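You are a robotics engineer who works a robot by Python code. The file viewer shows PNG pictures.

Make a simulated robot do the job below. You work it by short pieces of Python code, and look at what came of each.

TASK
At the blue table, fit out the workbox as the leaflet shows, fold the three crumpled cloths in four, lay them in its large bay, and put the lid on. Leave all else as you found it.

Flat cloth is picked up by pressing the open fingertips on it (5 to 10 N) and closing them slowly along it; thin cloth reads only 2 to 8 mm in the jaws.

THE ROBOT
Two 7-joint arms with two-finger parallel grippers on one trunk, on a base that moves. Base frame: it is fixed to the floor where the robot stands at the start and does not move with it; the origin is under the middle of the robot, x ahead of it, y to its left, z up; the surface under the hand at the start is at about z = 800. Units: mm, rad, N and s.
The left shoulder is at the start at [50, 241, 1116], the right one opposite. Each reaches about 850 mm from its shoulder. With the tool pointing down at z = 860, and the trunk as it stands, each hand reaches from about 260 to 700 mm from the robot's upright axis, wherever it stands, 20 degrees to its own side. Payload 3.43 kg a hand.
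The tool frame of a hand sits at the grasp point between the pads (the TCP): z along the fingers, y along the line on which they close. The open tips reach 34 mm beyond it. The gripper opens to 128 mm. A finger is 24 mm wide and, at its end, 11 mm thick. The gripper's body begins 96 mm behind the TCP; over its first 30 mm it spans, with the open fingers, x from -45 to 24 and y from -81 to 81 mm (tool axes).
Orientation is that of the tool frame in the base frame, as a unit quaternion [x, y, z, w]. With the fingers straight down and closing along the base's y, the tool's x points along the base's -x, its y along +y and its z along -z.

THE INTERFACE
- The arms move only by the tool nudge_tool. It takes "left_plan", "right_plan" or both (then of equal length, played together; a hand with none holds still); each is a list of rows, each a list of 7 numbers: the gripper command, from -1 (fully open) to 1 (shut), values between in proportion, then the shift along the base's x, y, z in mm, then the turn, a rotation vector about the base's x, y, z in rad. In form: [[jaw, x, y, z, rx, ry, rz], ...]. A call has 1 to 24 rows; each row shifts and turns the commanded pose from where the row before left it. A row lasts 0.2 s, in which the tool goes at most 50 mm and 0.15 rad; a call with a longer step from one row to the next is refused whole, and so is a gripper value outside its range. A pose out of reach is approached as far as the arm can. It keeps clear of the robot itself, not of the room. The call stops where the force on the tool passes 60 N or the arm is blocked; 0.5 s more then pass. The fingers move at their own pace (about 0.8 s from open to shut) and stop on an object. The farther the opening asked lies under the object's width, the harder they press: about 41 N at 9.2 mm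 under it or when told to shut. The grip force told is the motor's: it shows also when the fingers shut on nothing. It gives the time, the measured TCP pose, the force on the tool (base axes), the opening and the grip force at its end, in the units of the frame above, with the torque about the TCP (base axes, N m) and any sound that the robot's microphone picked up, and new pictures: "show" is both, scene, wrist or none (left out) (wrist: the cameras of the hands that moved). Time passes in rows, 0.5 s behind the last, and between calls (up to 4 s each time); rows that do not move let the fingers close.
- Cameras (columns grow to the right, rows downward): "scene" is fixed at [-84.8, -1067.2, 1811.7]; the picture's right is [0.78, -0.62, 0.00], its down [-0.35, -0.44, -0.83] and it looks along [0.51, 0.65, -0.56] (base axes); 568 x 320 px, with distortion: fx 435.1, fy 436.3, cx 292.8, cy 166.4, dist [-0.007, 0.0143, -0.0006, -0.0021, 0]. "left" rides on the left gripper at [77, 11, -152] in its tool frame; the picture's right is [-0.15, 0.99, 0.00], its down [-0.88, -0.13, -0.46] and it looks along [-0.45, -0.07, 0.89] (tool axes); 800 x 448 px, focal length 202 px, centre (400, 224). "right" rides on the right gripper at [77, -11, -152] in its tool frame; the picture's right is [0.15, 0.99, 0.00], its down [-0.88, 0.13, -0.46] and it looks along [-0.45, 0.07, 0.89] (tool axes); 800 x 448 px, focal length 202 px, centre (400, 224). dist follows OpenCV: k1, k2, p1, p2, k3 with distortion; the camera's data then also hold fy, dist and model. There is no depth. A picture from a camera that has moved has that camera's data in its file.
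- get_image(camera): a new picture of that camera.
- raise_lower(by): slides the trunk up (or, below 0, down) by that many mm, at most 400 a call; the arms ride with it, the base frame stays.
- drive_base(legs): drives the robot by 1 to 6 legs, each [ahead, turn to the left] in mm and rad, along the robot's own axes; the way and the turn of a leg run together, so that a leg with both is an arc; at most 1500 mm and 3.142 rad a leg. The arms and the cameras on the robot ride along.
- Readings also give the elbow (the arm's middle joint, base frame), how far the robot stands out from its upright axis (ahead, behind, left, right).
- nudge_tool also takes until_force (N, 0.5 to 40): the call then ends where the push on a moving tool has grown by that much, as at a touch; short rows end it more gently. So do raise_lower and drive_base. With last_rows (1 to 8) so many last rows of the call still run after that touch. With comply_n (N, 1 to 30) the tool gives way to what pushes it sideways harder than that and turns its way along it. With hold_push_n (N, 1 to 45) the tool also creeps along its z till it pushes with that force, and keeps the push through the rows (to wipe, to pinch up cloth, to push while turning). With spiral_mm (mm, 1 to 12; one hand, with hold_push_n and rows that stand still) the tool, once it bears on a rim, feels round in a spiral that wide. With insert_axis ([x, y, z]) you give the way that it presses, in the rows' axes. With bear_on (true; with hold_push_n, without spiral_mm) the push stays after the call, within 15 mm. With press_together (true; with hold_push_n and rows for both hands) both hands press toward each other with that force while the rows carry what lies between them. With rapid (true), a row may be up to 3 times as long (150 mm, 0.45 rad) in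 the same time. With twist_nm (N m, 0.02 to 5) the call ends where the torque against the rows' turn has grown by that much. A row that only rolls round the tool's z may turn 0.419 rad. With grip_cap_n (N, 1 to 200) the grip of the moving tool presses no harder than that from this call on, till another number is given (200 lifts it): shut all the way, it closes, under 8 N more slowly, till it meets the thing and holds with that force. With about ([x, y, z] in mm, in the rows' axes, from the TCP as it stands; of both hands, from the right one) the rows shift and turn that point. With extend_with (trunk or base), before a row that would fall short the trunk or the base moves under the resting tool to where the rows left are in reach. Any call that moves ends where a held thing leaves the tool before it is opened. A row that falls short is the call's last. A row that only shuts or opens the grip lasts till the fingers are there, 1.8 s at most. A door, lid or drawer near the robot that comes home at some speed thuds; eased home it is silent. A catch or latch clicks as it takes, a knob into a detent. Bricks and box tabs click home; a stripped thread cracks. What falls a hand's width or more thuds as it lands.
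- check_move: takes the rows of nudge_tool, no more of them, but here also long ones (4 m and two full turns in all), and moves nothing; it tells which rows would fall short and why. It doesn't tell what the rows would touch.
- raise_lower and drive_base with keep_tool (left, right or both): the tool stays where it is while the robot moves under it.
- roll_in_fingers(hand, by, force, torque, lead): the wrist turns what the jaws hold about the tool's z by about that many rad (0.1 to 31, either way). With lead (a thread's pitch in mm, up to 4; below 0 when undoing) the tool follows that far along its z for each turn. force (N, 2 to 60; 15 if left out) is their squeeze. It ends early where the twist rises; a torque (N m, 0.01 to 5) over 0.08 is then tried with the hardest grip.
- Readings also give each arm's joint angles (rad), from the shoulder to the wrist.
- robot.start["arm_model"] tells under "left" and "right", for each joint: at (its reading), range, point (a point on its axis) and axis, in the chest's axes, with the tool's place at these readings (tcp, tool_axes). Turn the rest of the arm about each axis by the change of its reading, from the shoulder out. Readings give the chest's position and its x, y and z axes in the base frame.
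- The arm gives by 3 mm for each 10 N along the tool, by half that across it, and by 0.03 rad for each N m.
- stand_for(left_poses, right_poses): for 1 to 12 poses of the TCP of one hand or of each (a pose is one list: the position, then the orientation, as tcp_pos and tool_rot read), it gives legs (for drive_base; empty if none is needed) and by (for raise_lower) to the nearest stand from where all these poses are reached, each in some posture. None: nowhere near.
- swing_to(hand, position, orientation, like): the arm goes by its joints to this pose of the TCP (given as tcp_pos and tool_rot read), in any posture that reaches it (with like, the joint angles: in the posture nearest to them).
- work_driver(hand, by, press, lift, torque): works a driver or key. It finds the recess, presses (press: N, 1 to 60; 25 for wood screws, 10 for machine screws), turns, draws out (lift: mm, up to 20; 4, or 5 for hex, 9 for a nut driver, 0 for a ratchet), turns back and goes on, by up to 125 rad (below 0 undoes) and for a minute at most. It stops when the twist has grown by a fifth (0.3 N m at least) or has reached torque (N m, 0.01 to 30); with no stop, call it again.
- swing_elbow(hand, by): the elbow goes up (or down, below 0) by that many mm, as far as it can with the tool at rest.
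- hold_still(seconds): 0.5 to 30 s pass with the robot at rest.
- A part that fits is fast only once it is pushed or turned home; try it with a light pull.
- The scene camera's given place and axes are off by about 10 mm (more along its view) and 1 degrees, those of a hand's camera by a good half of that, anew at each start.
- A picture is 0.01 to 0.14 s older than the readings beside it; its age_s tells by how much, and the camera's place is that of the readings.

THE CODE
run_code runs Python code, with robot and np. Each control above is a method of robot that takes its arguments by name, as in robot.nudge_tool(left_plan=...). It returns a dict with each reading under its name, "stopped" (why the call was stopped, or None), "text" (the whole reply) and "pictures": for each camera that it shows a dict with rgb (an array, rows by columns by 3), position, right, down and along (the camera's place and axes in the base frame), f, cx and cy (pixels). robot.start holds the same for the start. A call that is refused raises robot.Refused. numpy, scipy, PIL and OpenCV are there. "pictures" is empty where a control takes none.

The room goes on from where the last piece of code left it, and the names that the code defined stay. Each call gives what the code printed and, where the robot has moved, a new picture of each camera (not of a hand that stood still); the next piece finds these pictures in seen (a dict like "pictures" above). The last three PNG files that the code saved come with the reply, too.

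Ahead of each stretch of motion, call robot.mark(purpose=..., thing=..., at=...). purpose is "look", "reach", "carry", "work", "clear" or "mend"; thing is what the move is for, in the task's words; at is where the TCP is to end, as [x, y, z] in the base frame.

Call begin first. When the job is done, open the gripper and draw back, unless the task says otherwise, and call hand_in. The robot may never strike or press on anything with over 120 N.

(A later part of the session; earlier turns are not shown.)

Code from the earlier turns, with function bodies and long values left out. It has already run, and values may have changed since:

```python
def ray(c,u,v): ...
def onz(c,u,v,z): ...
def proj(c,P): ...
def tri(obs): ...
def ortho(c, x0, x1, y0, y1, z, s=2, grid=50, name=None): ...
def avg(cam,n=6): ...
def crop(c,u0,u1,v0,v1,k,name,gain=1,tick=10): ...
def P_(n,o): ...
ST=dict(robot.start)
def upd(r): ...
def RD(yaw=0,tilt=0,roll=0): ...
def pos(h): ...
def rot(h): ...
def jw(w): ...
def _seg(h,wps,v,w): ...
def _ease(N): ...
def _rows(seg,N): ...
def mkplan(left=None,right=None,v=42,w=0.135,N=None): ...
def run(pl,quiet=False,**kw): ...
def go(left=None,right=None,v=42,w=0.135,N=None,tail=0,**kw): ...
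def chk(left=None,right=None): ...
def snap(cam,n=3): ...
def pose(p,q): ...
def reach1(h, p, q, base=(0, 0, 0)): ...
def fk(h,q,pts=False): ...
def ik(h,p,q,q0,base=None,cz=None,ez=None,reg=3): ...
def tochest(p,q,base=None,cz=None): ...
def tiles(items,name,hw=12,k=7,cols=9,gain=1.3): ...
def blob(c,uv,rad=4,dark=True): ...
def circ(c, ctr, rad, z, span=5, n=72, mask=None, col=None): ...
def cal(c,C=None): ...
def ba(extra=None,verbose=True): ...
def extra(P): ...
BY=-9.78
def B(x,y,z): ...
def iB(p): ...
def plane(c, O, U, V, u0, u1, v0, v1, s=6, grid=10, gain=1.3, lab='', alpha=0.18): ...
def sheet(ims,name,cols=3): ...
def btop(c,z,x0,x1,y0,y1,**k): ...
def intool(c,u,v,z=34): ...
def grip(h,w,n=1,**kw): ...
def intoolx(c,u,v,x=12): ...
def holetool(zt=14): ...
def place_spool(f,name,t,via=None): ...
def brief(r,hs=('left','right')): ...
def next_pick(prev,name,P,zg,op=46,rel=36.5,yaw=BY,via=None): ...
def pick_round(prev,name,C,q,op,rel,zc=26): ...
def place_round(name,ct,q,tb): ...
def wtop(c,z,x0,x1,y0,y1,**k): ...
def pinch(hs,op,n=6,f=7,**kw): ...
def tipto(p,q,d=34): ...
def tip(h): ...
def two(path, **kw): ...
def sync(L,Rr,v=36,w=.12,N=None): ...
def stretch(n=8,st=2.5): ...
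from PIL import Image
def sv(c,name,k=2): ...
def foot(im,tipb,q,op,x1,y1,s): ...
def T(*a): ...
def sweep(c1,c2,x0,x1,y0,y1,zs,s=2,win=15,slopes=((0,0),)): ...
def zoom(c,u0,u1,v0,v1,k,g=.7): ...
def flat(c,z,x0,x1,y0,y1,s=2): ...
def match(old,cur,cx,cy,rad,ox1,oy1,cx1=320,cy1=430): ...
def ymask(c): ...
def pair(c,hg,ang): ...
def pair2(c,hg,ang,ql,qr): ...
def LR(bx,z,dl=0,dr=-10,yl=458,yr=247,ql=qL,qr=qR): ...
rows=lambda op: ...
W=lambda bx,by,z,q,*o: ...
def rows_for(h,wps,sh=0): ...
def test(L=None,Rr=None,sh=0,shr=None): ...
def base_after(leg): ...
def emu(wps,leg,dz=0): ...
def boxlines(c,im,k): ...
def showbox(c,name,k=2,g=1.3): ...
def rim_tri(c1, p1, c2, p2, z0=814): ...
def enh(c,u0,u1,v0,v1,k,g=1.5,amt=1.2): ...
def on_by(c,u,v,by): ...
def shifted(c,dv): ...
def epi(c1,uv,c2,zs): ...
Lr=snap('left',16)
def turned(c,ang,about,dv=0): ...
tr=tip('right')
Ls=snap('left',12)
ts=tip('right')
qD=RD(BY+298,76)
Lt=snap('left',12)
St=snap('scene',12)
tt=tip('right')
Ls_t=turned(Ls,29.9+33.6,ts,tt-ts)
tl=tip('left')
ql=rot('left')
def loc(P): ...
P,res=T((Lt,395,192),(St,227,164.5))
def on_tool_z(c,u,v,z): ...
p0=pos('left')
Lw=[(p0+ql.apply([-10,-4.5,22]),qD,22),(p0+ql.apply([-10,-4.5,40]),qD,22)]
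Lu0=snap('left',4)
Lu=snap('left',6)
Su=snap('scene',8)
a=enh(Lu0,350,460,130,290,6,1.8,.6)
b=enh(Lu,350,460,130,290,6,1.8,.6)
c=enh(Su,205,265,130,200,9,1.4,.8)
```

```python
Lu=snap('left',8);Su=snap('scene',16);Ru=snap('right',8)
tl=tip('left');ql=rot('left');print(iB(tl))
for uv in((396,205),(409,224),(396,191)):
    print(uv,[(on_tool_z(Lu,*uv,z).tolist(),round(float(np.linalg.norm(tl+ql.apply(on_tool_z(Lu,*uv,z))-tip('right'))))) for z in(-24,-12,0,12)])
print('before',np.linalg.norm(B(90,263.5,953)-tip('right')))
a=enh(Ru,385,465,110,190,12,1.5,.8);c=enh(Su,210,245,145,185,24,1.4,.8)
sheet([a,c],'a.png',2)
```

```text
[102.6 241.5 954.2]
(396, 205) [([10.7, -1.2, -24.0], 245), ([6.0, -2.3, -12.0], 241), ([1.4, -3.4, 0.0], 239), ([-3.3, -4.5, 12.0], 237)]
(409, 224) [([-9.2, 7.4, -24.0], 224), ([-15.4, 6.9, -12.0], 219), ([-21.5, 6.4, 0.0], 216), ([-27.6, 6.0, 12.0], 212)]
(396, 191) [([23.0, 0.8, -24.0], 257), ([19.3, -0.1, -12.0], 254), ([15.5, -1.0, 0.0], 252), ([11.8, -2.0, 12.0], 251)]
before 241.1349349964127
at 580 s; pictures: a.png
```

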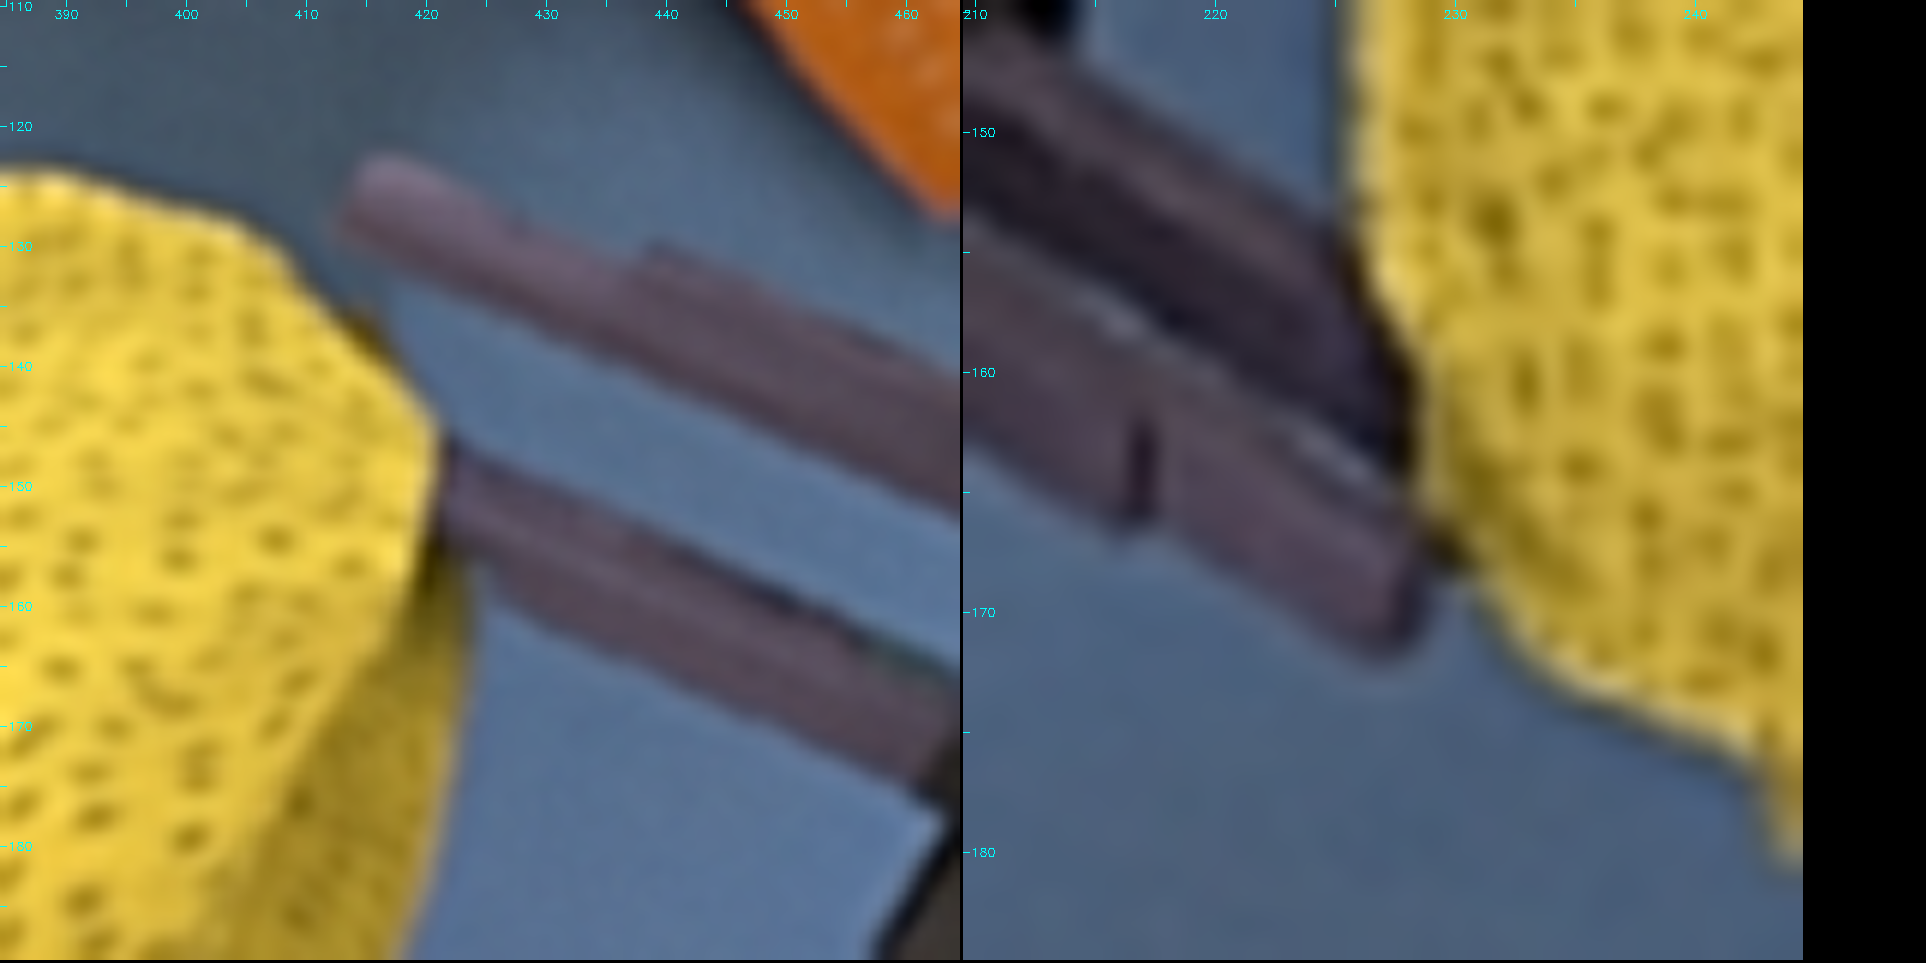

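```python
p0=pos('left')
r=go(left=[(p0+ql.apply([-1,-2,15]),qD,22)],N=3,quiet=True)
Lv0=snap('left',3)
r=run({'left_plan':[[jw(12),0,0,0,0,0,0],[1,0,0,0,0,0,0],[1,0,0,0,0,0,0]]})
Lv=snap('left',6);Sv=snap('scene',8);Rv=snap('right',6)
a=enh(Lv0,360,450,150,290,6,1.8,.6);b=enh(Lv,360,450,150,290,6,1.8,.6);c=enh(Rv,385,465,110,190,9,1.5,.8)
sheet([a,b,c],'a.png',3);print(iB(tip('left')),np.linalg.norm(tip('left')-tip('right')))
```

```text
left [517.   57.6 959.6] ytr [-71.5  76.   -0.4] F [ 0.4  1.3 -1.4] open 1.7 grip 41.1 elb [ 276.  499. 1123.]
t 582.4 stopped:  
[108.2 227.6 951.4] 239.74625904564547
at 584 s; pictures: scene, left
```

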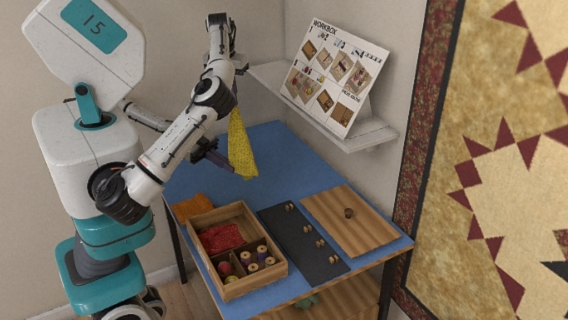

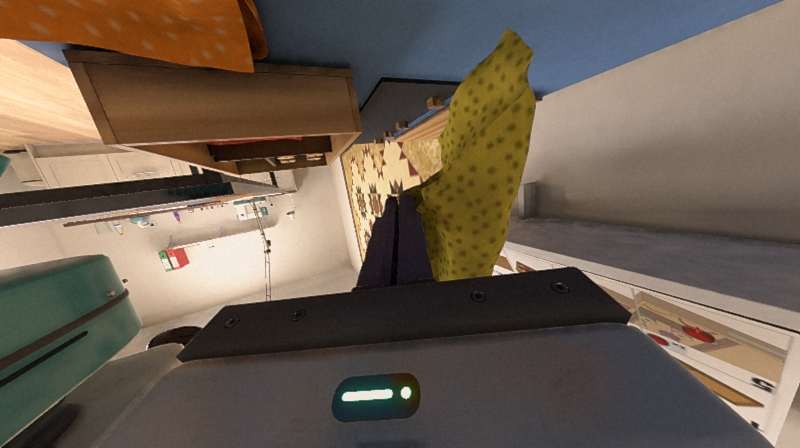

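```python
robot.mark(purpose='mend',thing='yellow cloth, spread it and make the first fold again',at=list(tipto(B(85,472,1095),RD(BY+270,15))))
qL3=RD(BY+270,15);qR3=RD(BY,0,20)
Lw=[W(102,335,984,RD(BY+290,60)),W(95,428,1052,RD(BY+278,38)),W(85,470,1098,qL3)]
Rw=[W(120,245,1188,RD(BY+28,5,5)),W(104,248,1178,RD(BY+12,2,12)),W(85,250,1105,qR3)]
print(test(Lw,Rw))
print('far',test(Lw+[W(230,478,905,qL3),W(90,478,812,RD(BY+270,5))],Rw+[W(235,250,905,RD(BY,0,25)),W(95,250,812,RD(BY,0,5))])[:300])
```

```text
every row is in reach
far every row is in reach
at 584 s; pictures: scene
```

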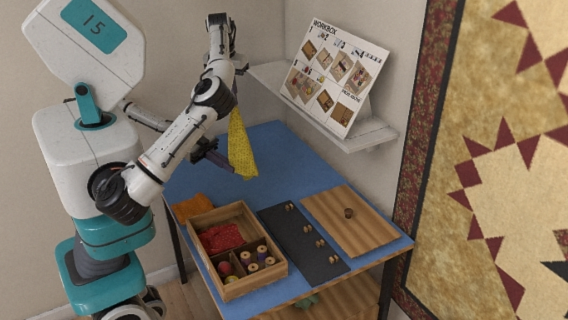

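```python
r=run(sync(Lw,Rw,v=24,w=.1))
```

```text
left [ 547.   278.  1130.8] ytr [-99.9  15.    0.2] F [ 0.7  1.4 -1.7] open 1.7 grip 41.3 elb [ 301.  482. 1293.]
right [ 506.1   41.4 1137. ] ytr [-9.7 -0.3 20.1] F [0.3 1.4 0.8] open 1.7 grip 8.5 elb [ 363. -308. 1333.]
t 587.2 stopped:
at 587 s; pictures: scene, right, left
```

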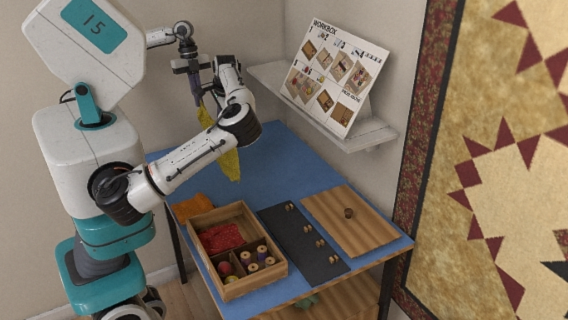

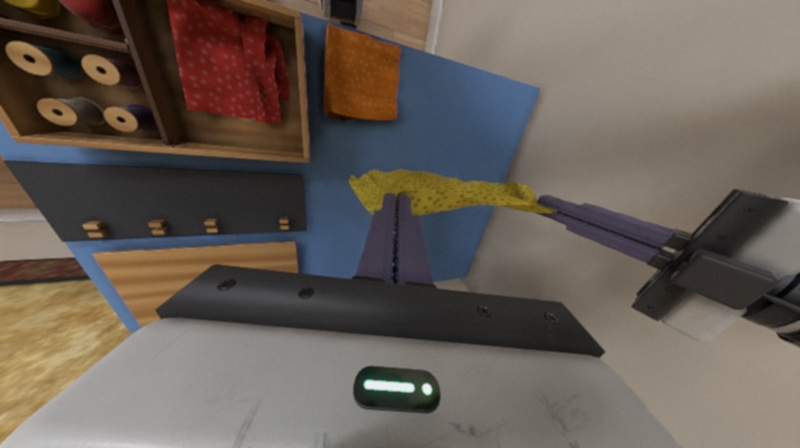

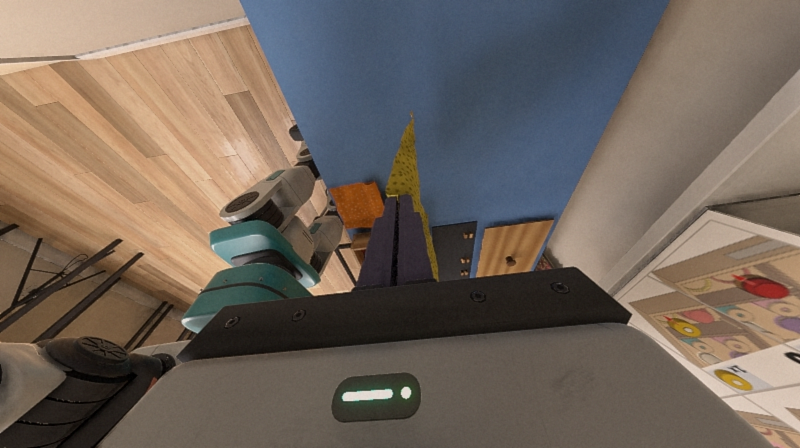

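```python
Lx=snap('left',6);Sx=snap('scene',10);Rx=snap('right',6)
a=enh(Lx,320,500,80,290,4.5,1.4,.4);b=enh(Rx,340,620,60,290,4,1.4,.6)
sheet([a,b],'a.png',2)
Image.fromarray(enh(Sx,170,270,90,210,8,1.4,.8)).save('b.png')
print(iB(tip('left')),iB(tip('right')))
```

```text
[  85.   470.2 1098. ] [  84.6  250.6 1105.1]
at 589 s; pictures: b.png
```

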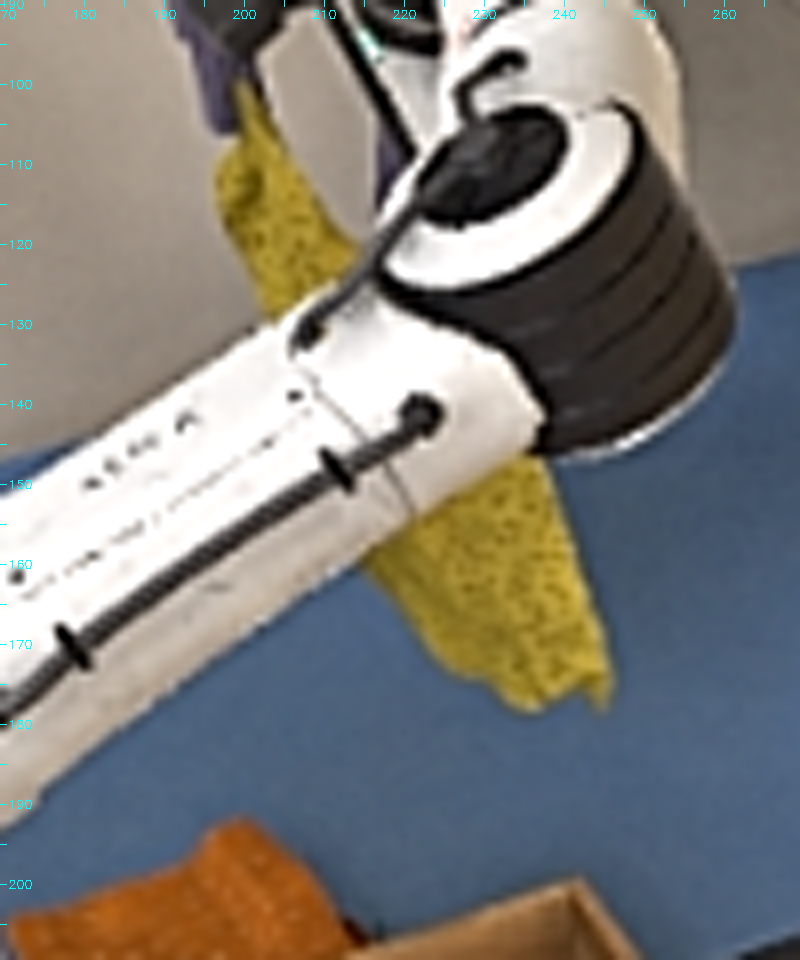

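```python
Lx=snap('left',6);Sx=snap('scene',10);Rx=snap('right',8)
Image.fromarray(enh(Rx,335,575,150,240,7,1.4,.6)).save('a.png')
Image.fromarray(enh(Lx,370,460,100,290,6,1.4,.4)).save('b.png')
tl=tip('left')
for z in(830,840,850,860):
    P=onz(cal(Lx),412,113,z);print(iB(P),np.linalg.norm(P-tl).round(),proj(cal(Rx),P).round(1),proj(cal(Sx),P).round(1))
print(T((Rx,350,180),(Sx,245,178)))
```

```text
[119.5 484.3 830. ] 271.0 [443.5 175.2] [215.6 161.8]
[119.  486.8 840. ] 261.0 [446.4 176.1] [215.  159.5]
[118.5 489.3 850. ] 251.0 [449.3 177.1] [214.4 157.2]
[118.  491.7 860. ] 241.0 [452.3 178.1] [213.8 154.9]
(array([554.6,  28.9, 895.4]), [array([-0.9,  5.7]), array([-2.8,  1.2])])
at 589 s; pictures: a.png, b.png
```

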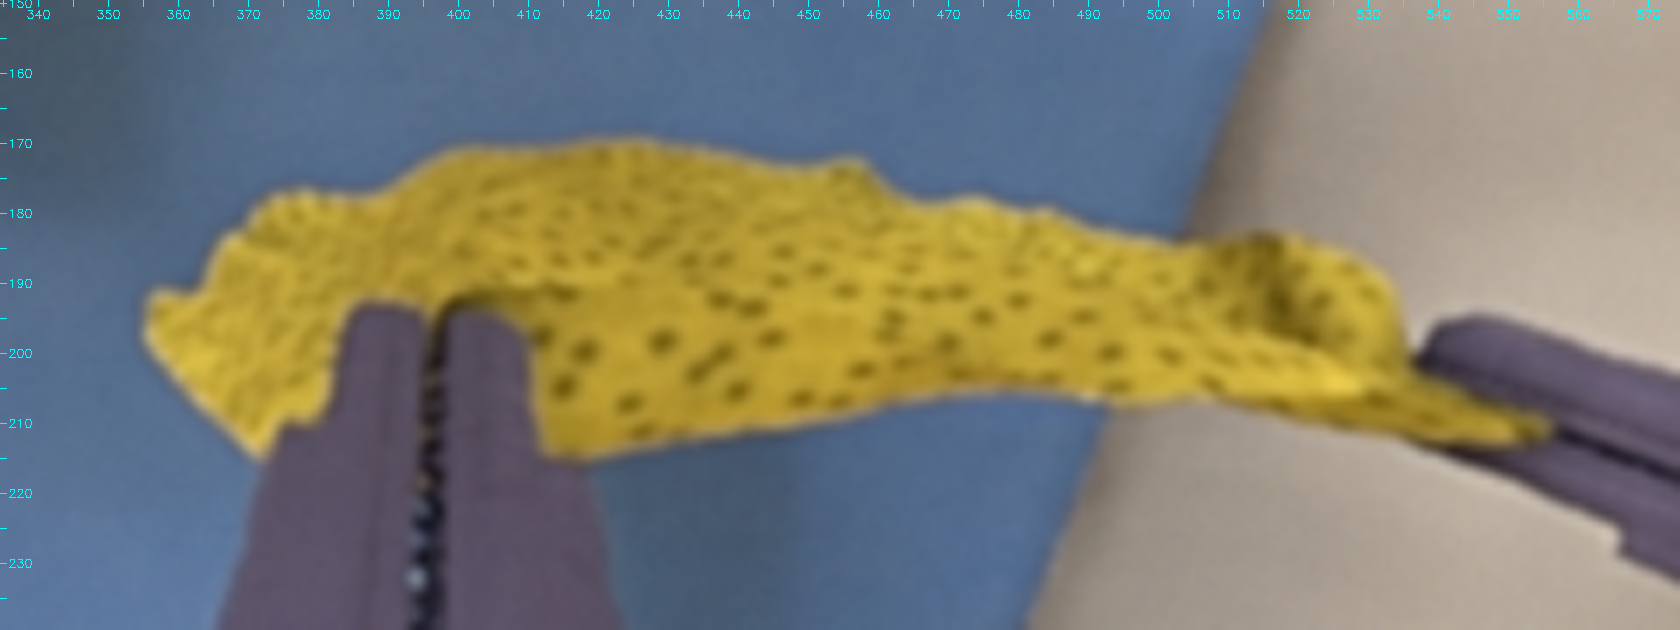

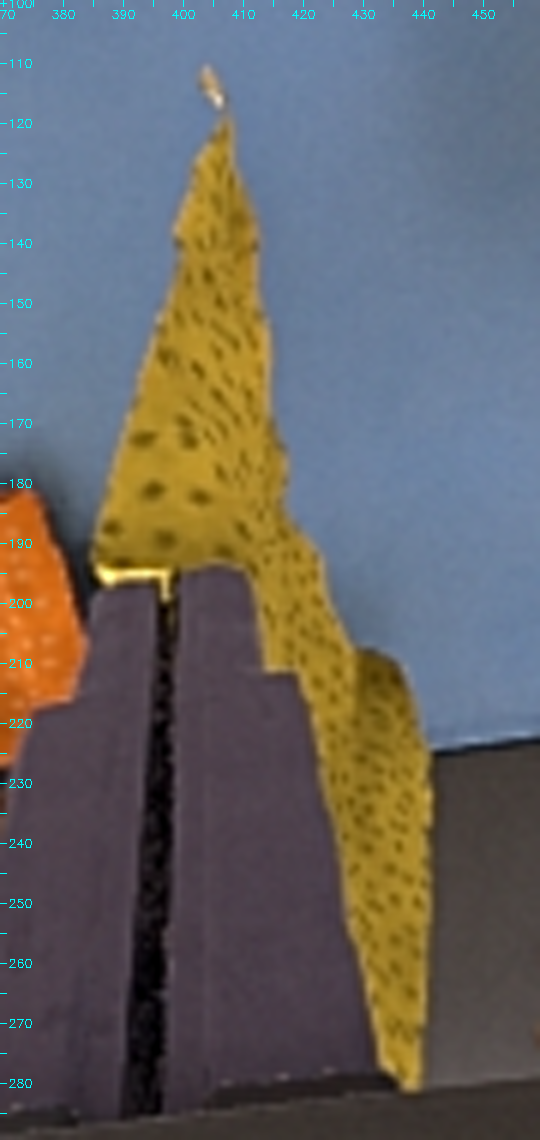

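```python
Image.fromarray(enh(Sx,205,260,140,195,18,1.4,.8)).save('b.png')
P,res=T((Lx,404,111),(Rx,457,172.5));print('Y1',iB(P),res,np.linalg.norm(P-tl))
for uv in((356,191),(355.5,198),(370,179)):
    for z in(850,870,890):
        P=onz(cal(Rx),*uv,z);print(uv,iB(P).round(),np.linalg.norm(P-tip('right')).round(),proj(cal(Sx),P).round(1),proj(cal(Lx),P).round(1))
```

```text
Y1 [103.5 498.2 863.5] [array([-0.5, -0. ]), array([-0.1,  0.3])] 236.87724752429395
(356, 191) [161. 257. 850.] 266.0 [247.3 184. ] [438.8 209. ]
(356, 191) [154. 253. 870.] 245.0 [245.6 180.7] [437.4 215.4]
(356, 191) [147. 249. 890.] 224.0 [243.8 177.4] [436.  222.1]
(355.5, 198) [178. 256. 850.] 272.0 [251.4 182.8] [445.3 208.1]
(355.5, 198) [170. 253. 870.] 250.0 [249.6 179.5] [443.7 214.6]
(355.5, 198) [162. 249. 890.] 229.0 [247.6 176.2] [442.1 221.3]
(370, 179) [133. 286. 850.] 262.0 [237.2 182.2] [427.1 201.5]
(370, 179) [127. 281. 870.] 241.0 [235.9 179. ] [426.  208.3]
(370, 179) [121. 276. 890.] 220.0 [234.5 175.7] [424.8 215.4]
at 589 s; pictures: b.png
```

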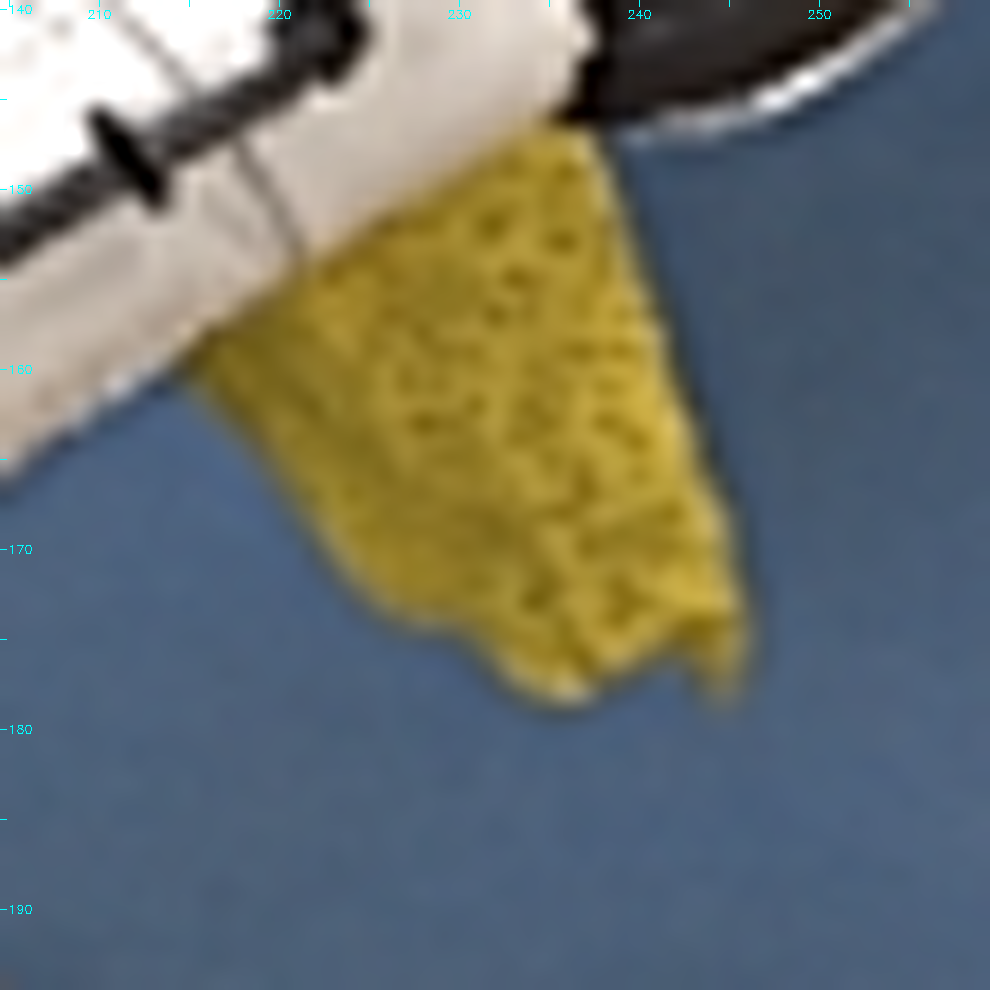

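```python
def LR3(bx,z,dr=-35,dz=-12,yl=472,yr=250,ql=qL3,qr=qR3): return W(bx,yl,z,ql),W(bx+dr,yr,z+dz,qr)
pts=[LR3(52,1062),LR3(66,1036),LR3(105,1027),LR3(150,1017),LR3(192,997),LR3(226,962),LR3(244,922,dr=-32,dz=-8)]
Lw=[p[0] for p in pts];Rw=[p[1] for p in pts]
print(test(Lw,Rw))
r=run(sync(Lw,Rw,v=18,w=.1))
Ly=snap('left',4);Sy=snap('scene',6);Ry=snap('right',4)
i1=btop(Ly,802,20,300,180,560,s=2.4);i2=btop(Ry,802,20,300,180,560,s=2.4)
sheet([i1,i2],'c.png',2)
```

```text
every row is in reach
left [703.  252.5 954.8] ytr [-99.9  14.8   0.3] F [ 1.4  0.7 -1. ] open 1.7 grip 40.7 elb [ 416.  353. 1216.]
right [630.5  19.1 945.9] ytr [-9.9  0.1 20. ] F [ 1.1  1.4 -0.2] open 1.7 grip 9.0 elb [ 397. -262. 1209.]
t 593.7 stopped:
at 594 s; pictures: scene, right, left, c.png
```

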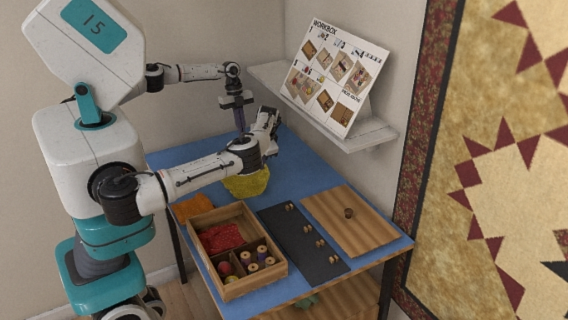

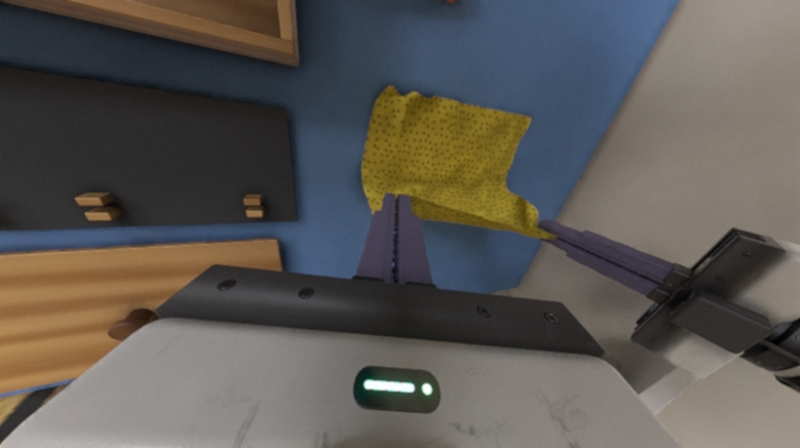

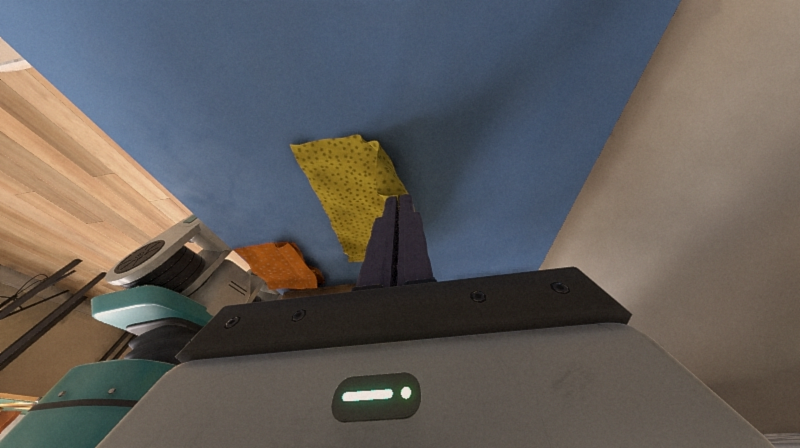

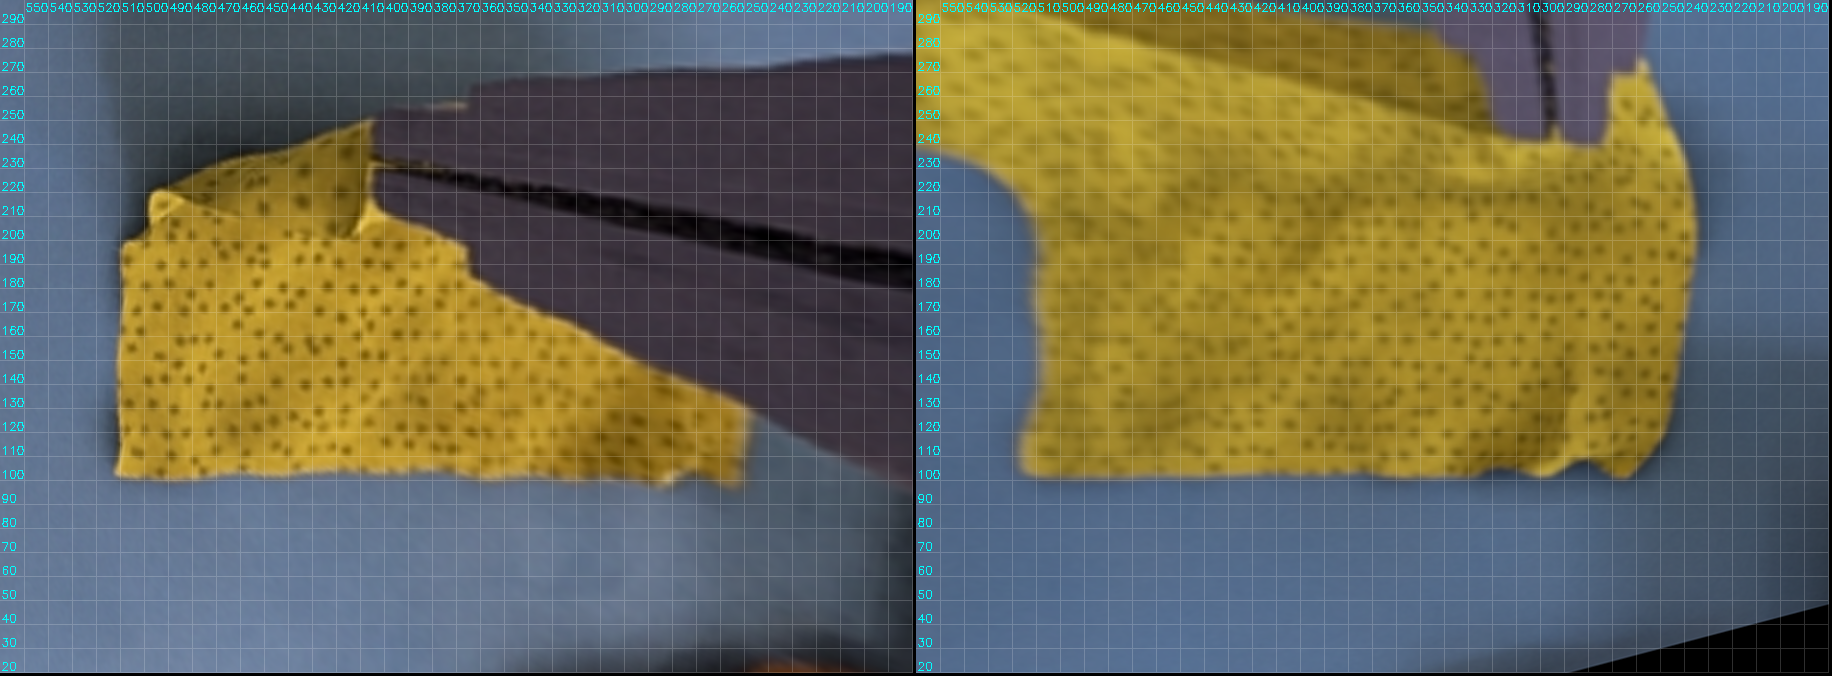

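```python
qL4=RD(BY+270,7);qR4=RD(BY,0,9)
Lw=[W(252,480,897,qL3),W(232,488,872,qL3),W(185,494,850,RD(BY+270,11)),W(140,497,832,qL4),W(121,497,822,qL4)]
Rw=[W(226,256,892,qR3),W(212,262,868,qR3),W(172,266,848,RD(BY,0,15)),W(130,268,831,qR4),W(113,268,822,qR4)]
print(test(Lw,Rw))
r=run(sync(Lw,Rw,v=16,w=.1))
Lz=snap('left',4);Sz=snap('scene',6);Rz_=snap('right',4)
i1=btop(Lz,803,50,290,200,560,s=2.7);i2=btop(Rz_,803,50,290,200,560,s=2.7)
sheet([i1,i2],'c.png',2)
```

```text
every row is in reach
left [586.5 294.2 855.4] ytr [-99.6   7.3  -0.3] F [-0.3  1.5 -1. ] open 1.7 grip 41.0 elb [ 352.  454. 1212.]
right [538.3  59.9 855.9] ytr [-9.7 -0.2  9. ] F [-0.7 -0.1 -0.4] open 1.7 grip 8.7 elb [ 396. -221. 1198.]
t 597.1 stopped:
at 597 s; pictures: scene, right, left, c.png
```

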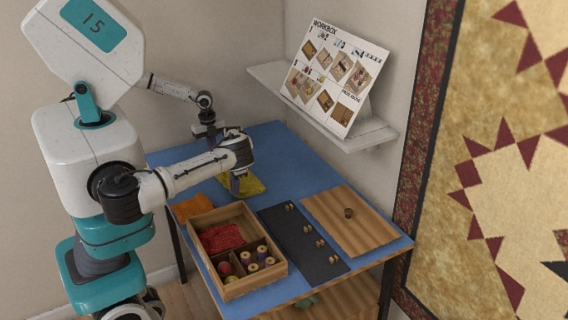

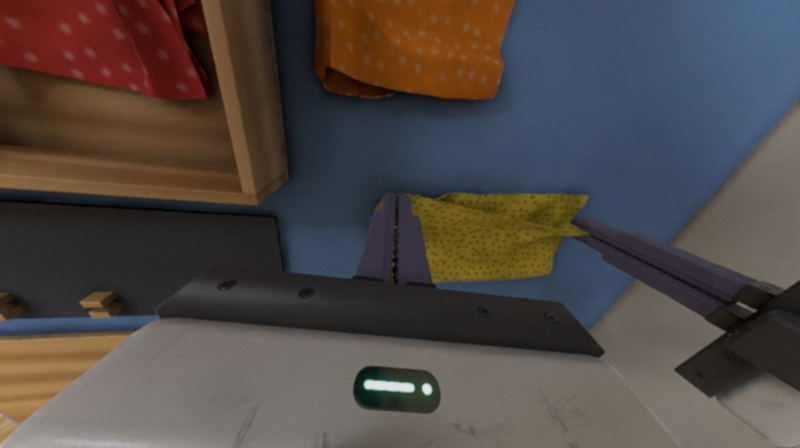

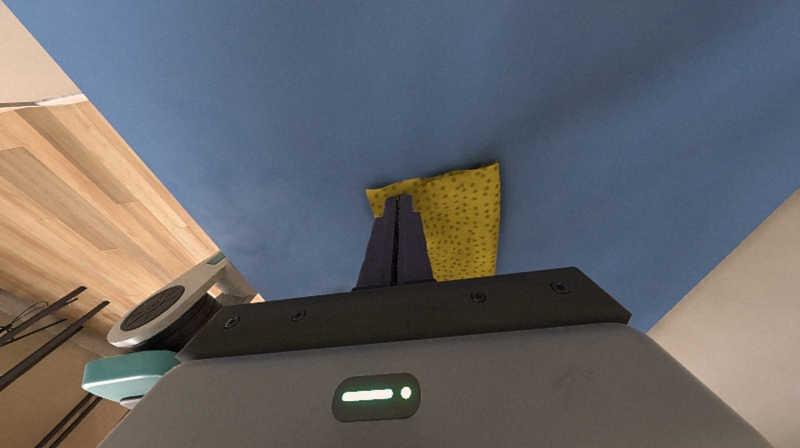

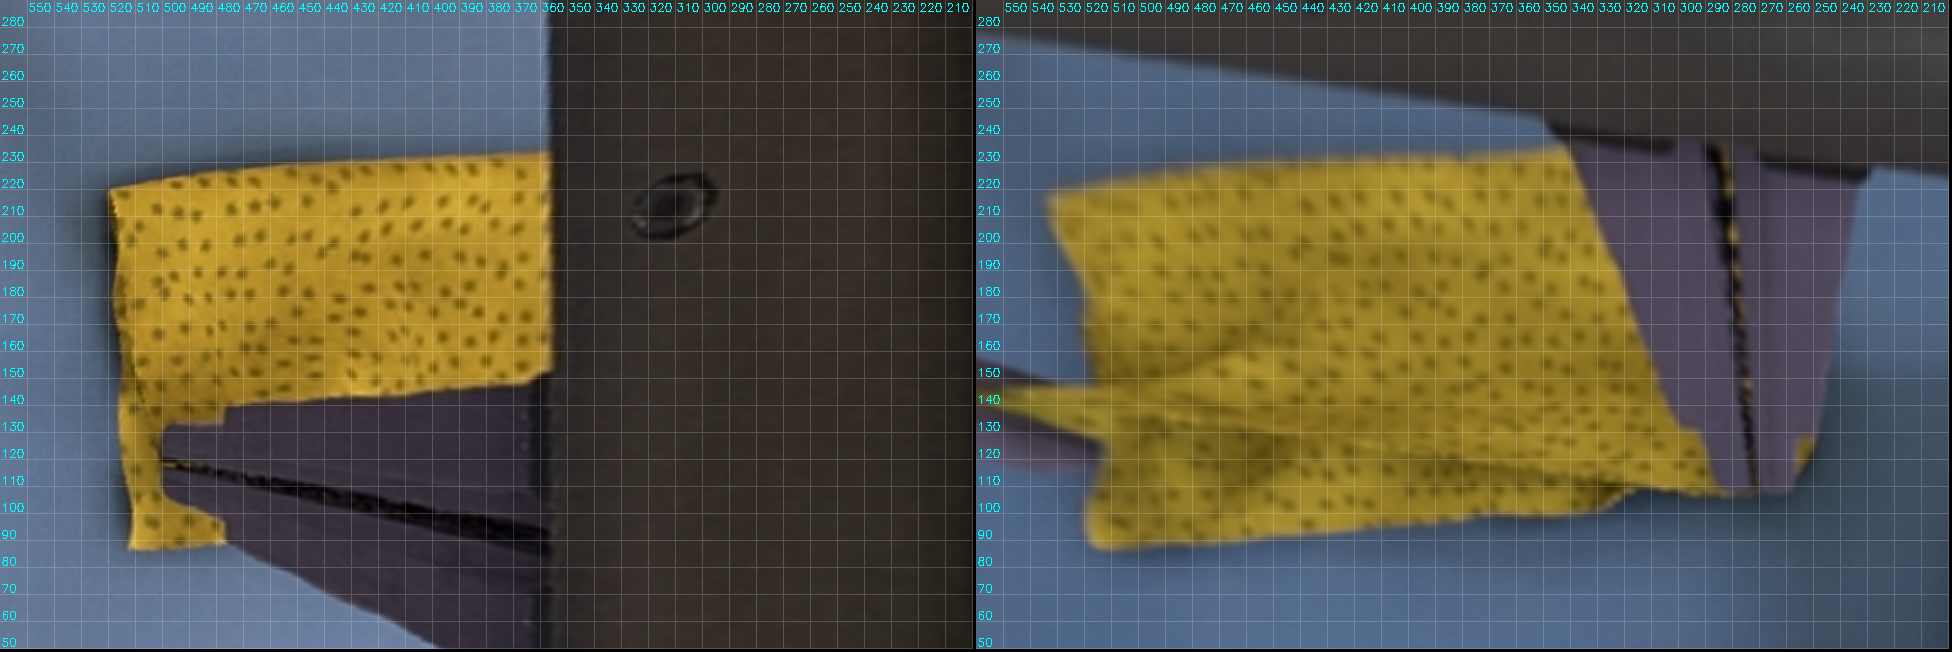

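```python
r=run(sync([W(108,497,813,qL4)],[W(116,267,813,qR4)],v=8),quiet=True)
r=run(sync([W(103,497,815,qL4,30)],[W(116,261,816,qR4,34)],N=3),quiet=True)
qS=RD(BY+184)
Lw=[W(100,497,862,qL4,40),W(135,440,900,RD(BY+225),56),W(162,385,885,qS,66)]
Rw=[W(116,256,865,qR4,40),W(160,130,950,RD(BY+20,12,8),50),W(230,-120,965,RD(BY+45,25),60)]
print(test(Lw,Rw))
robot.mark(purpose='mend',thing='yellow cloth, second fold again',at=list(tipto(B(163,380,805),qS)))
r=run(sync(Lw,Rw,v=38,w=.13))
LA=snap('left',5);SA=snap('scene',6)
Image.fromarray(btop(LA,805,60,270,215,545,s=4)).save('c.png')
```

```text
every row is in reach
left [607.4 173.2 920.1] ytr [174.2   0.2   0.1] F [-0.5  3.1 -1.3] open 65.7 grip 0.0 elb [ 404.  378. 1238.]
right [ 575.9 -345.7  995.8] ytr [35.2 25.4  0.1] F [ 0.5  0.5 -0.5] open 60.1 grip 0.1 elb [ 218. -520. 1243.]
t 602.8 stopped:
at 603 s; pictures: scene, right, left, c.png
```

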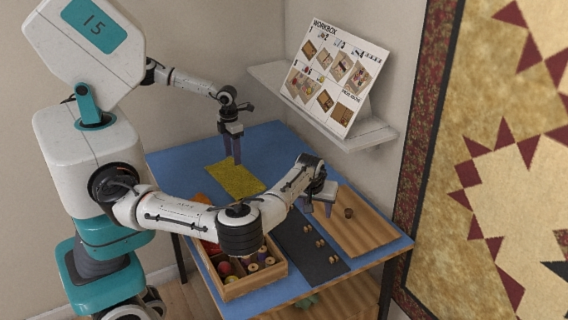

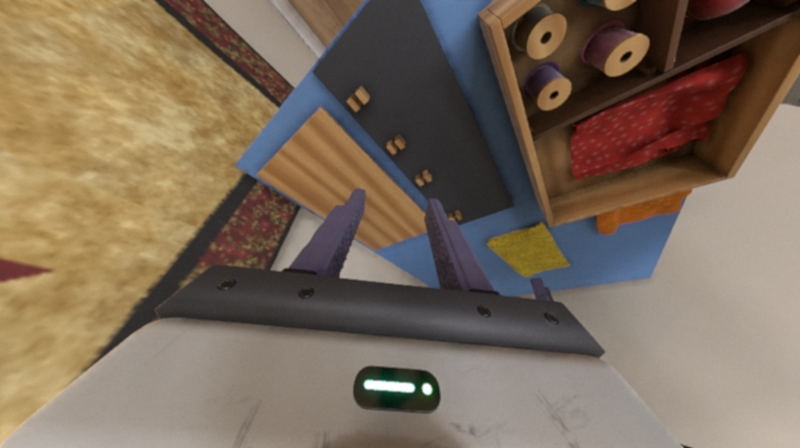

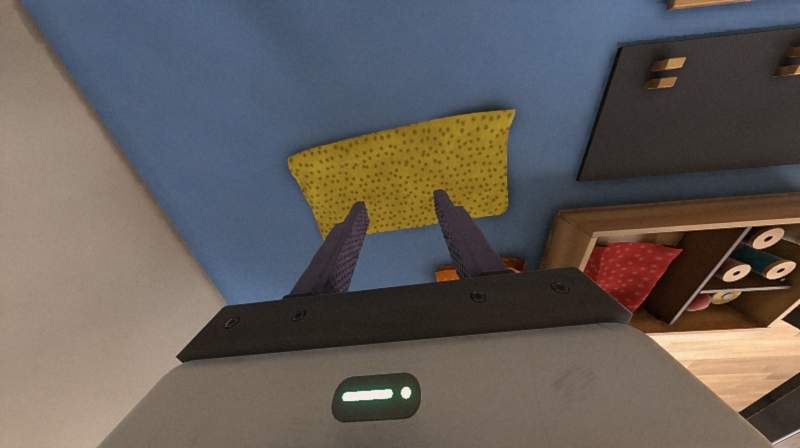

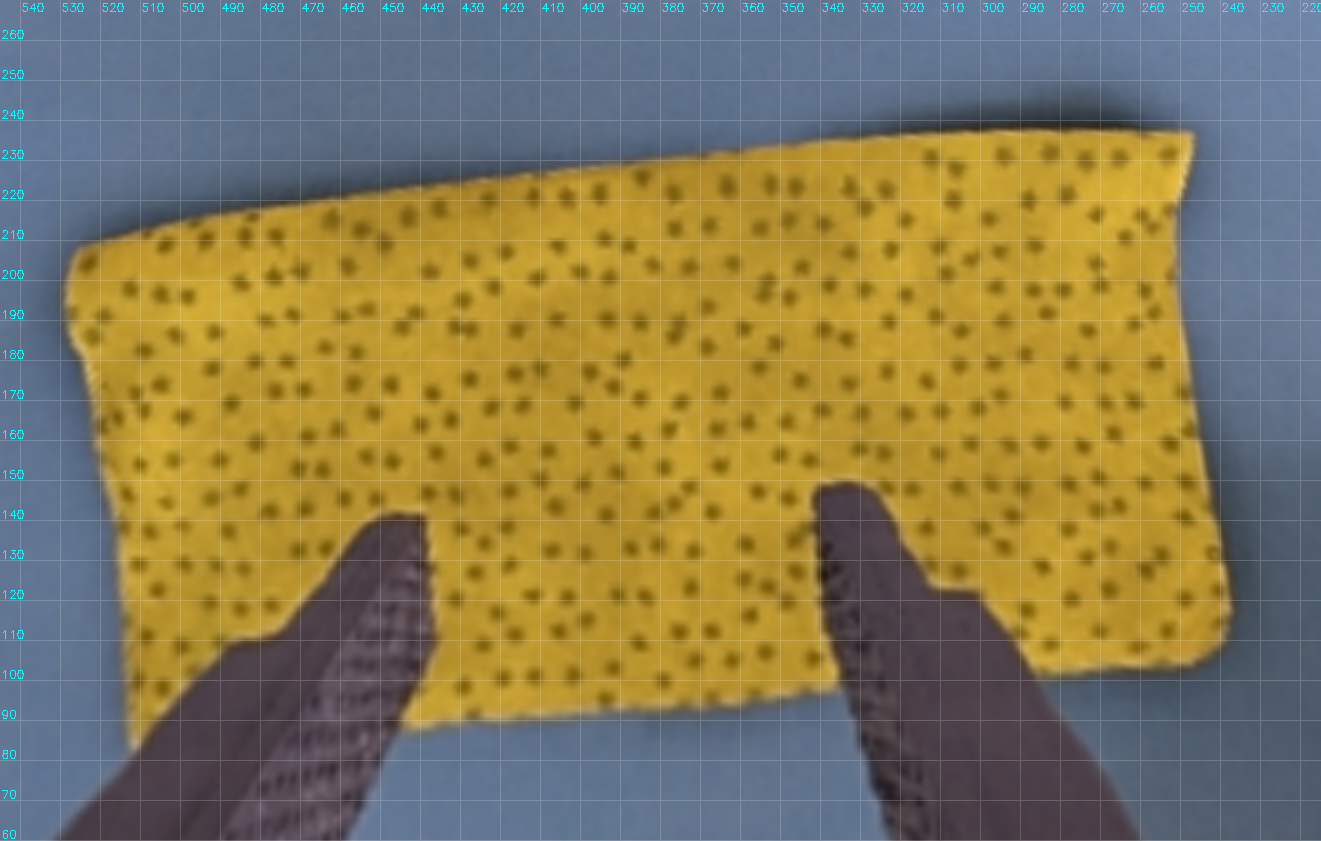

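```python
qS=RD(BY+185)
r=go(left=[W(160,383.5,830,qS,64),W(160,383.5,805,qS,64)],v=28,quiet=True)
r=pinch(['left'],64,n=8,f=8.5)
print(iB(tip('left')))
LB=snap('left',4)
i1=btop(LA,803,60,270,215,545,s=2.8);i2=btop(LB,803,60,270,215,545,s=2.8)
sheet([i1,i2],'c.png',2)
```

```text
left [606.1 169.3 835.5] ytr [175.1  -0.3  -0. ] F [ 0.9  0.7 10.3] open 2.6 grip 20.4 elb [ 412.  363. 1194.]
t 612.6 stopped:  
[161.8 382.  801.5]
at 613 s; pictures: scene, left, c.png
```

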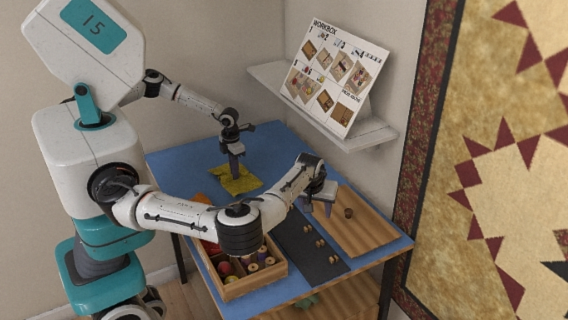

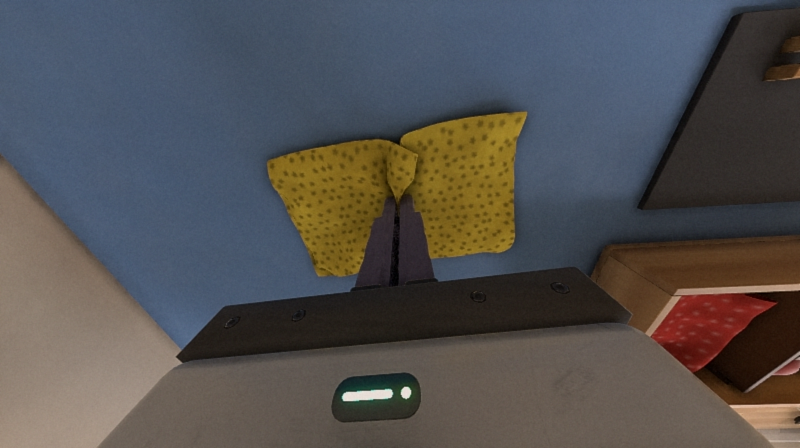

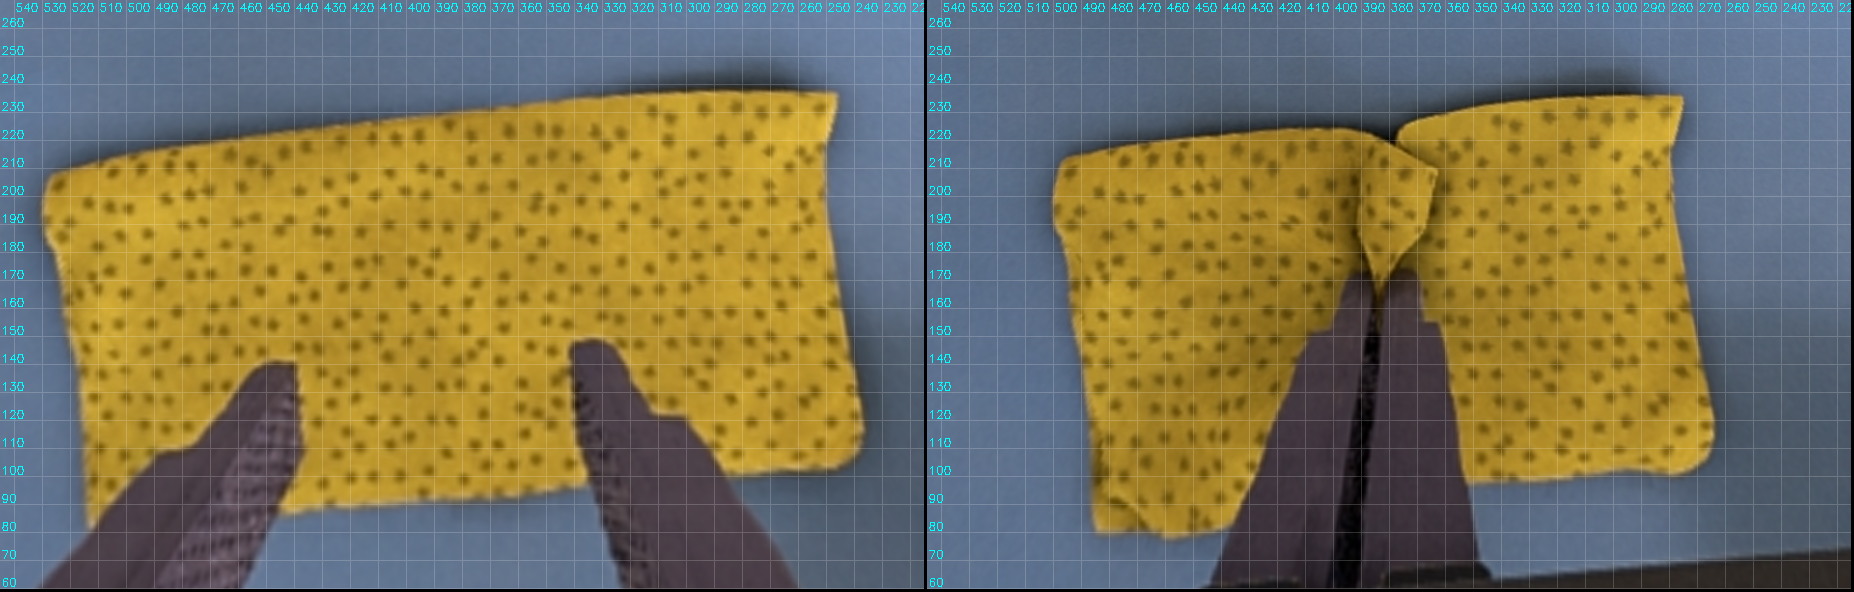

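```python
qT=RD(BY+270)
robot.mark(purpose='carry',thing='yellow cloth, folded in four, to the large bay',at=list(tipto(B(-50,64,836),qT)))
Lw=[W(161,382,850,qS),W(161,382,925,qS),W(160,330,955,RD(BY+205)),W(156,180,955,RD(BY+250)),W(154,64,942,qT)]
comb=[W(125,64,915,qT),W(88,64,895,qT),W(45,64,880,qT),W(5,64,865,qT),W(-28,64,850,qT),W(-52,64,836,qT)]
print(test(Lw+comb))
r=go(left=Lw[:2],v=22,quiet=True)
LC=snap('left',2);SC=snap('scene',6)
a=enh(LC,320,480,100,290,4.5,1.3,.3);b=enh(SC,200,270,130,205,11,1.4,.8)
sheet([a,b],'a.png',2);print(ST['left_opening'])
```

```text
every row is in reach
2.6
at 615 s; pictures: scene, left, a.png
```

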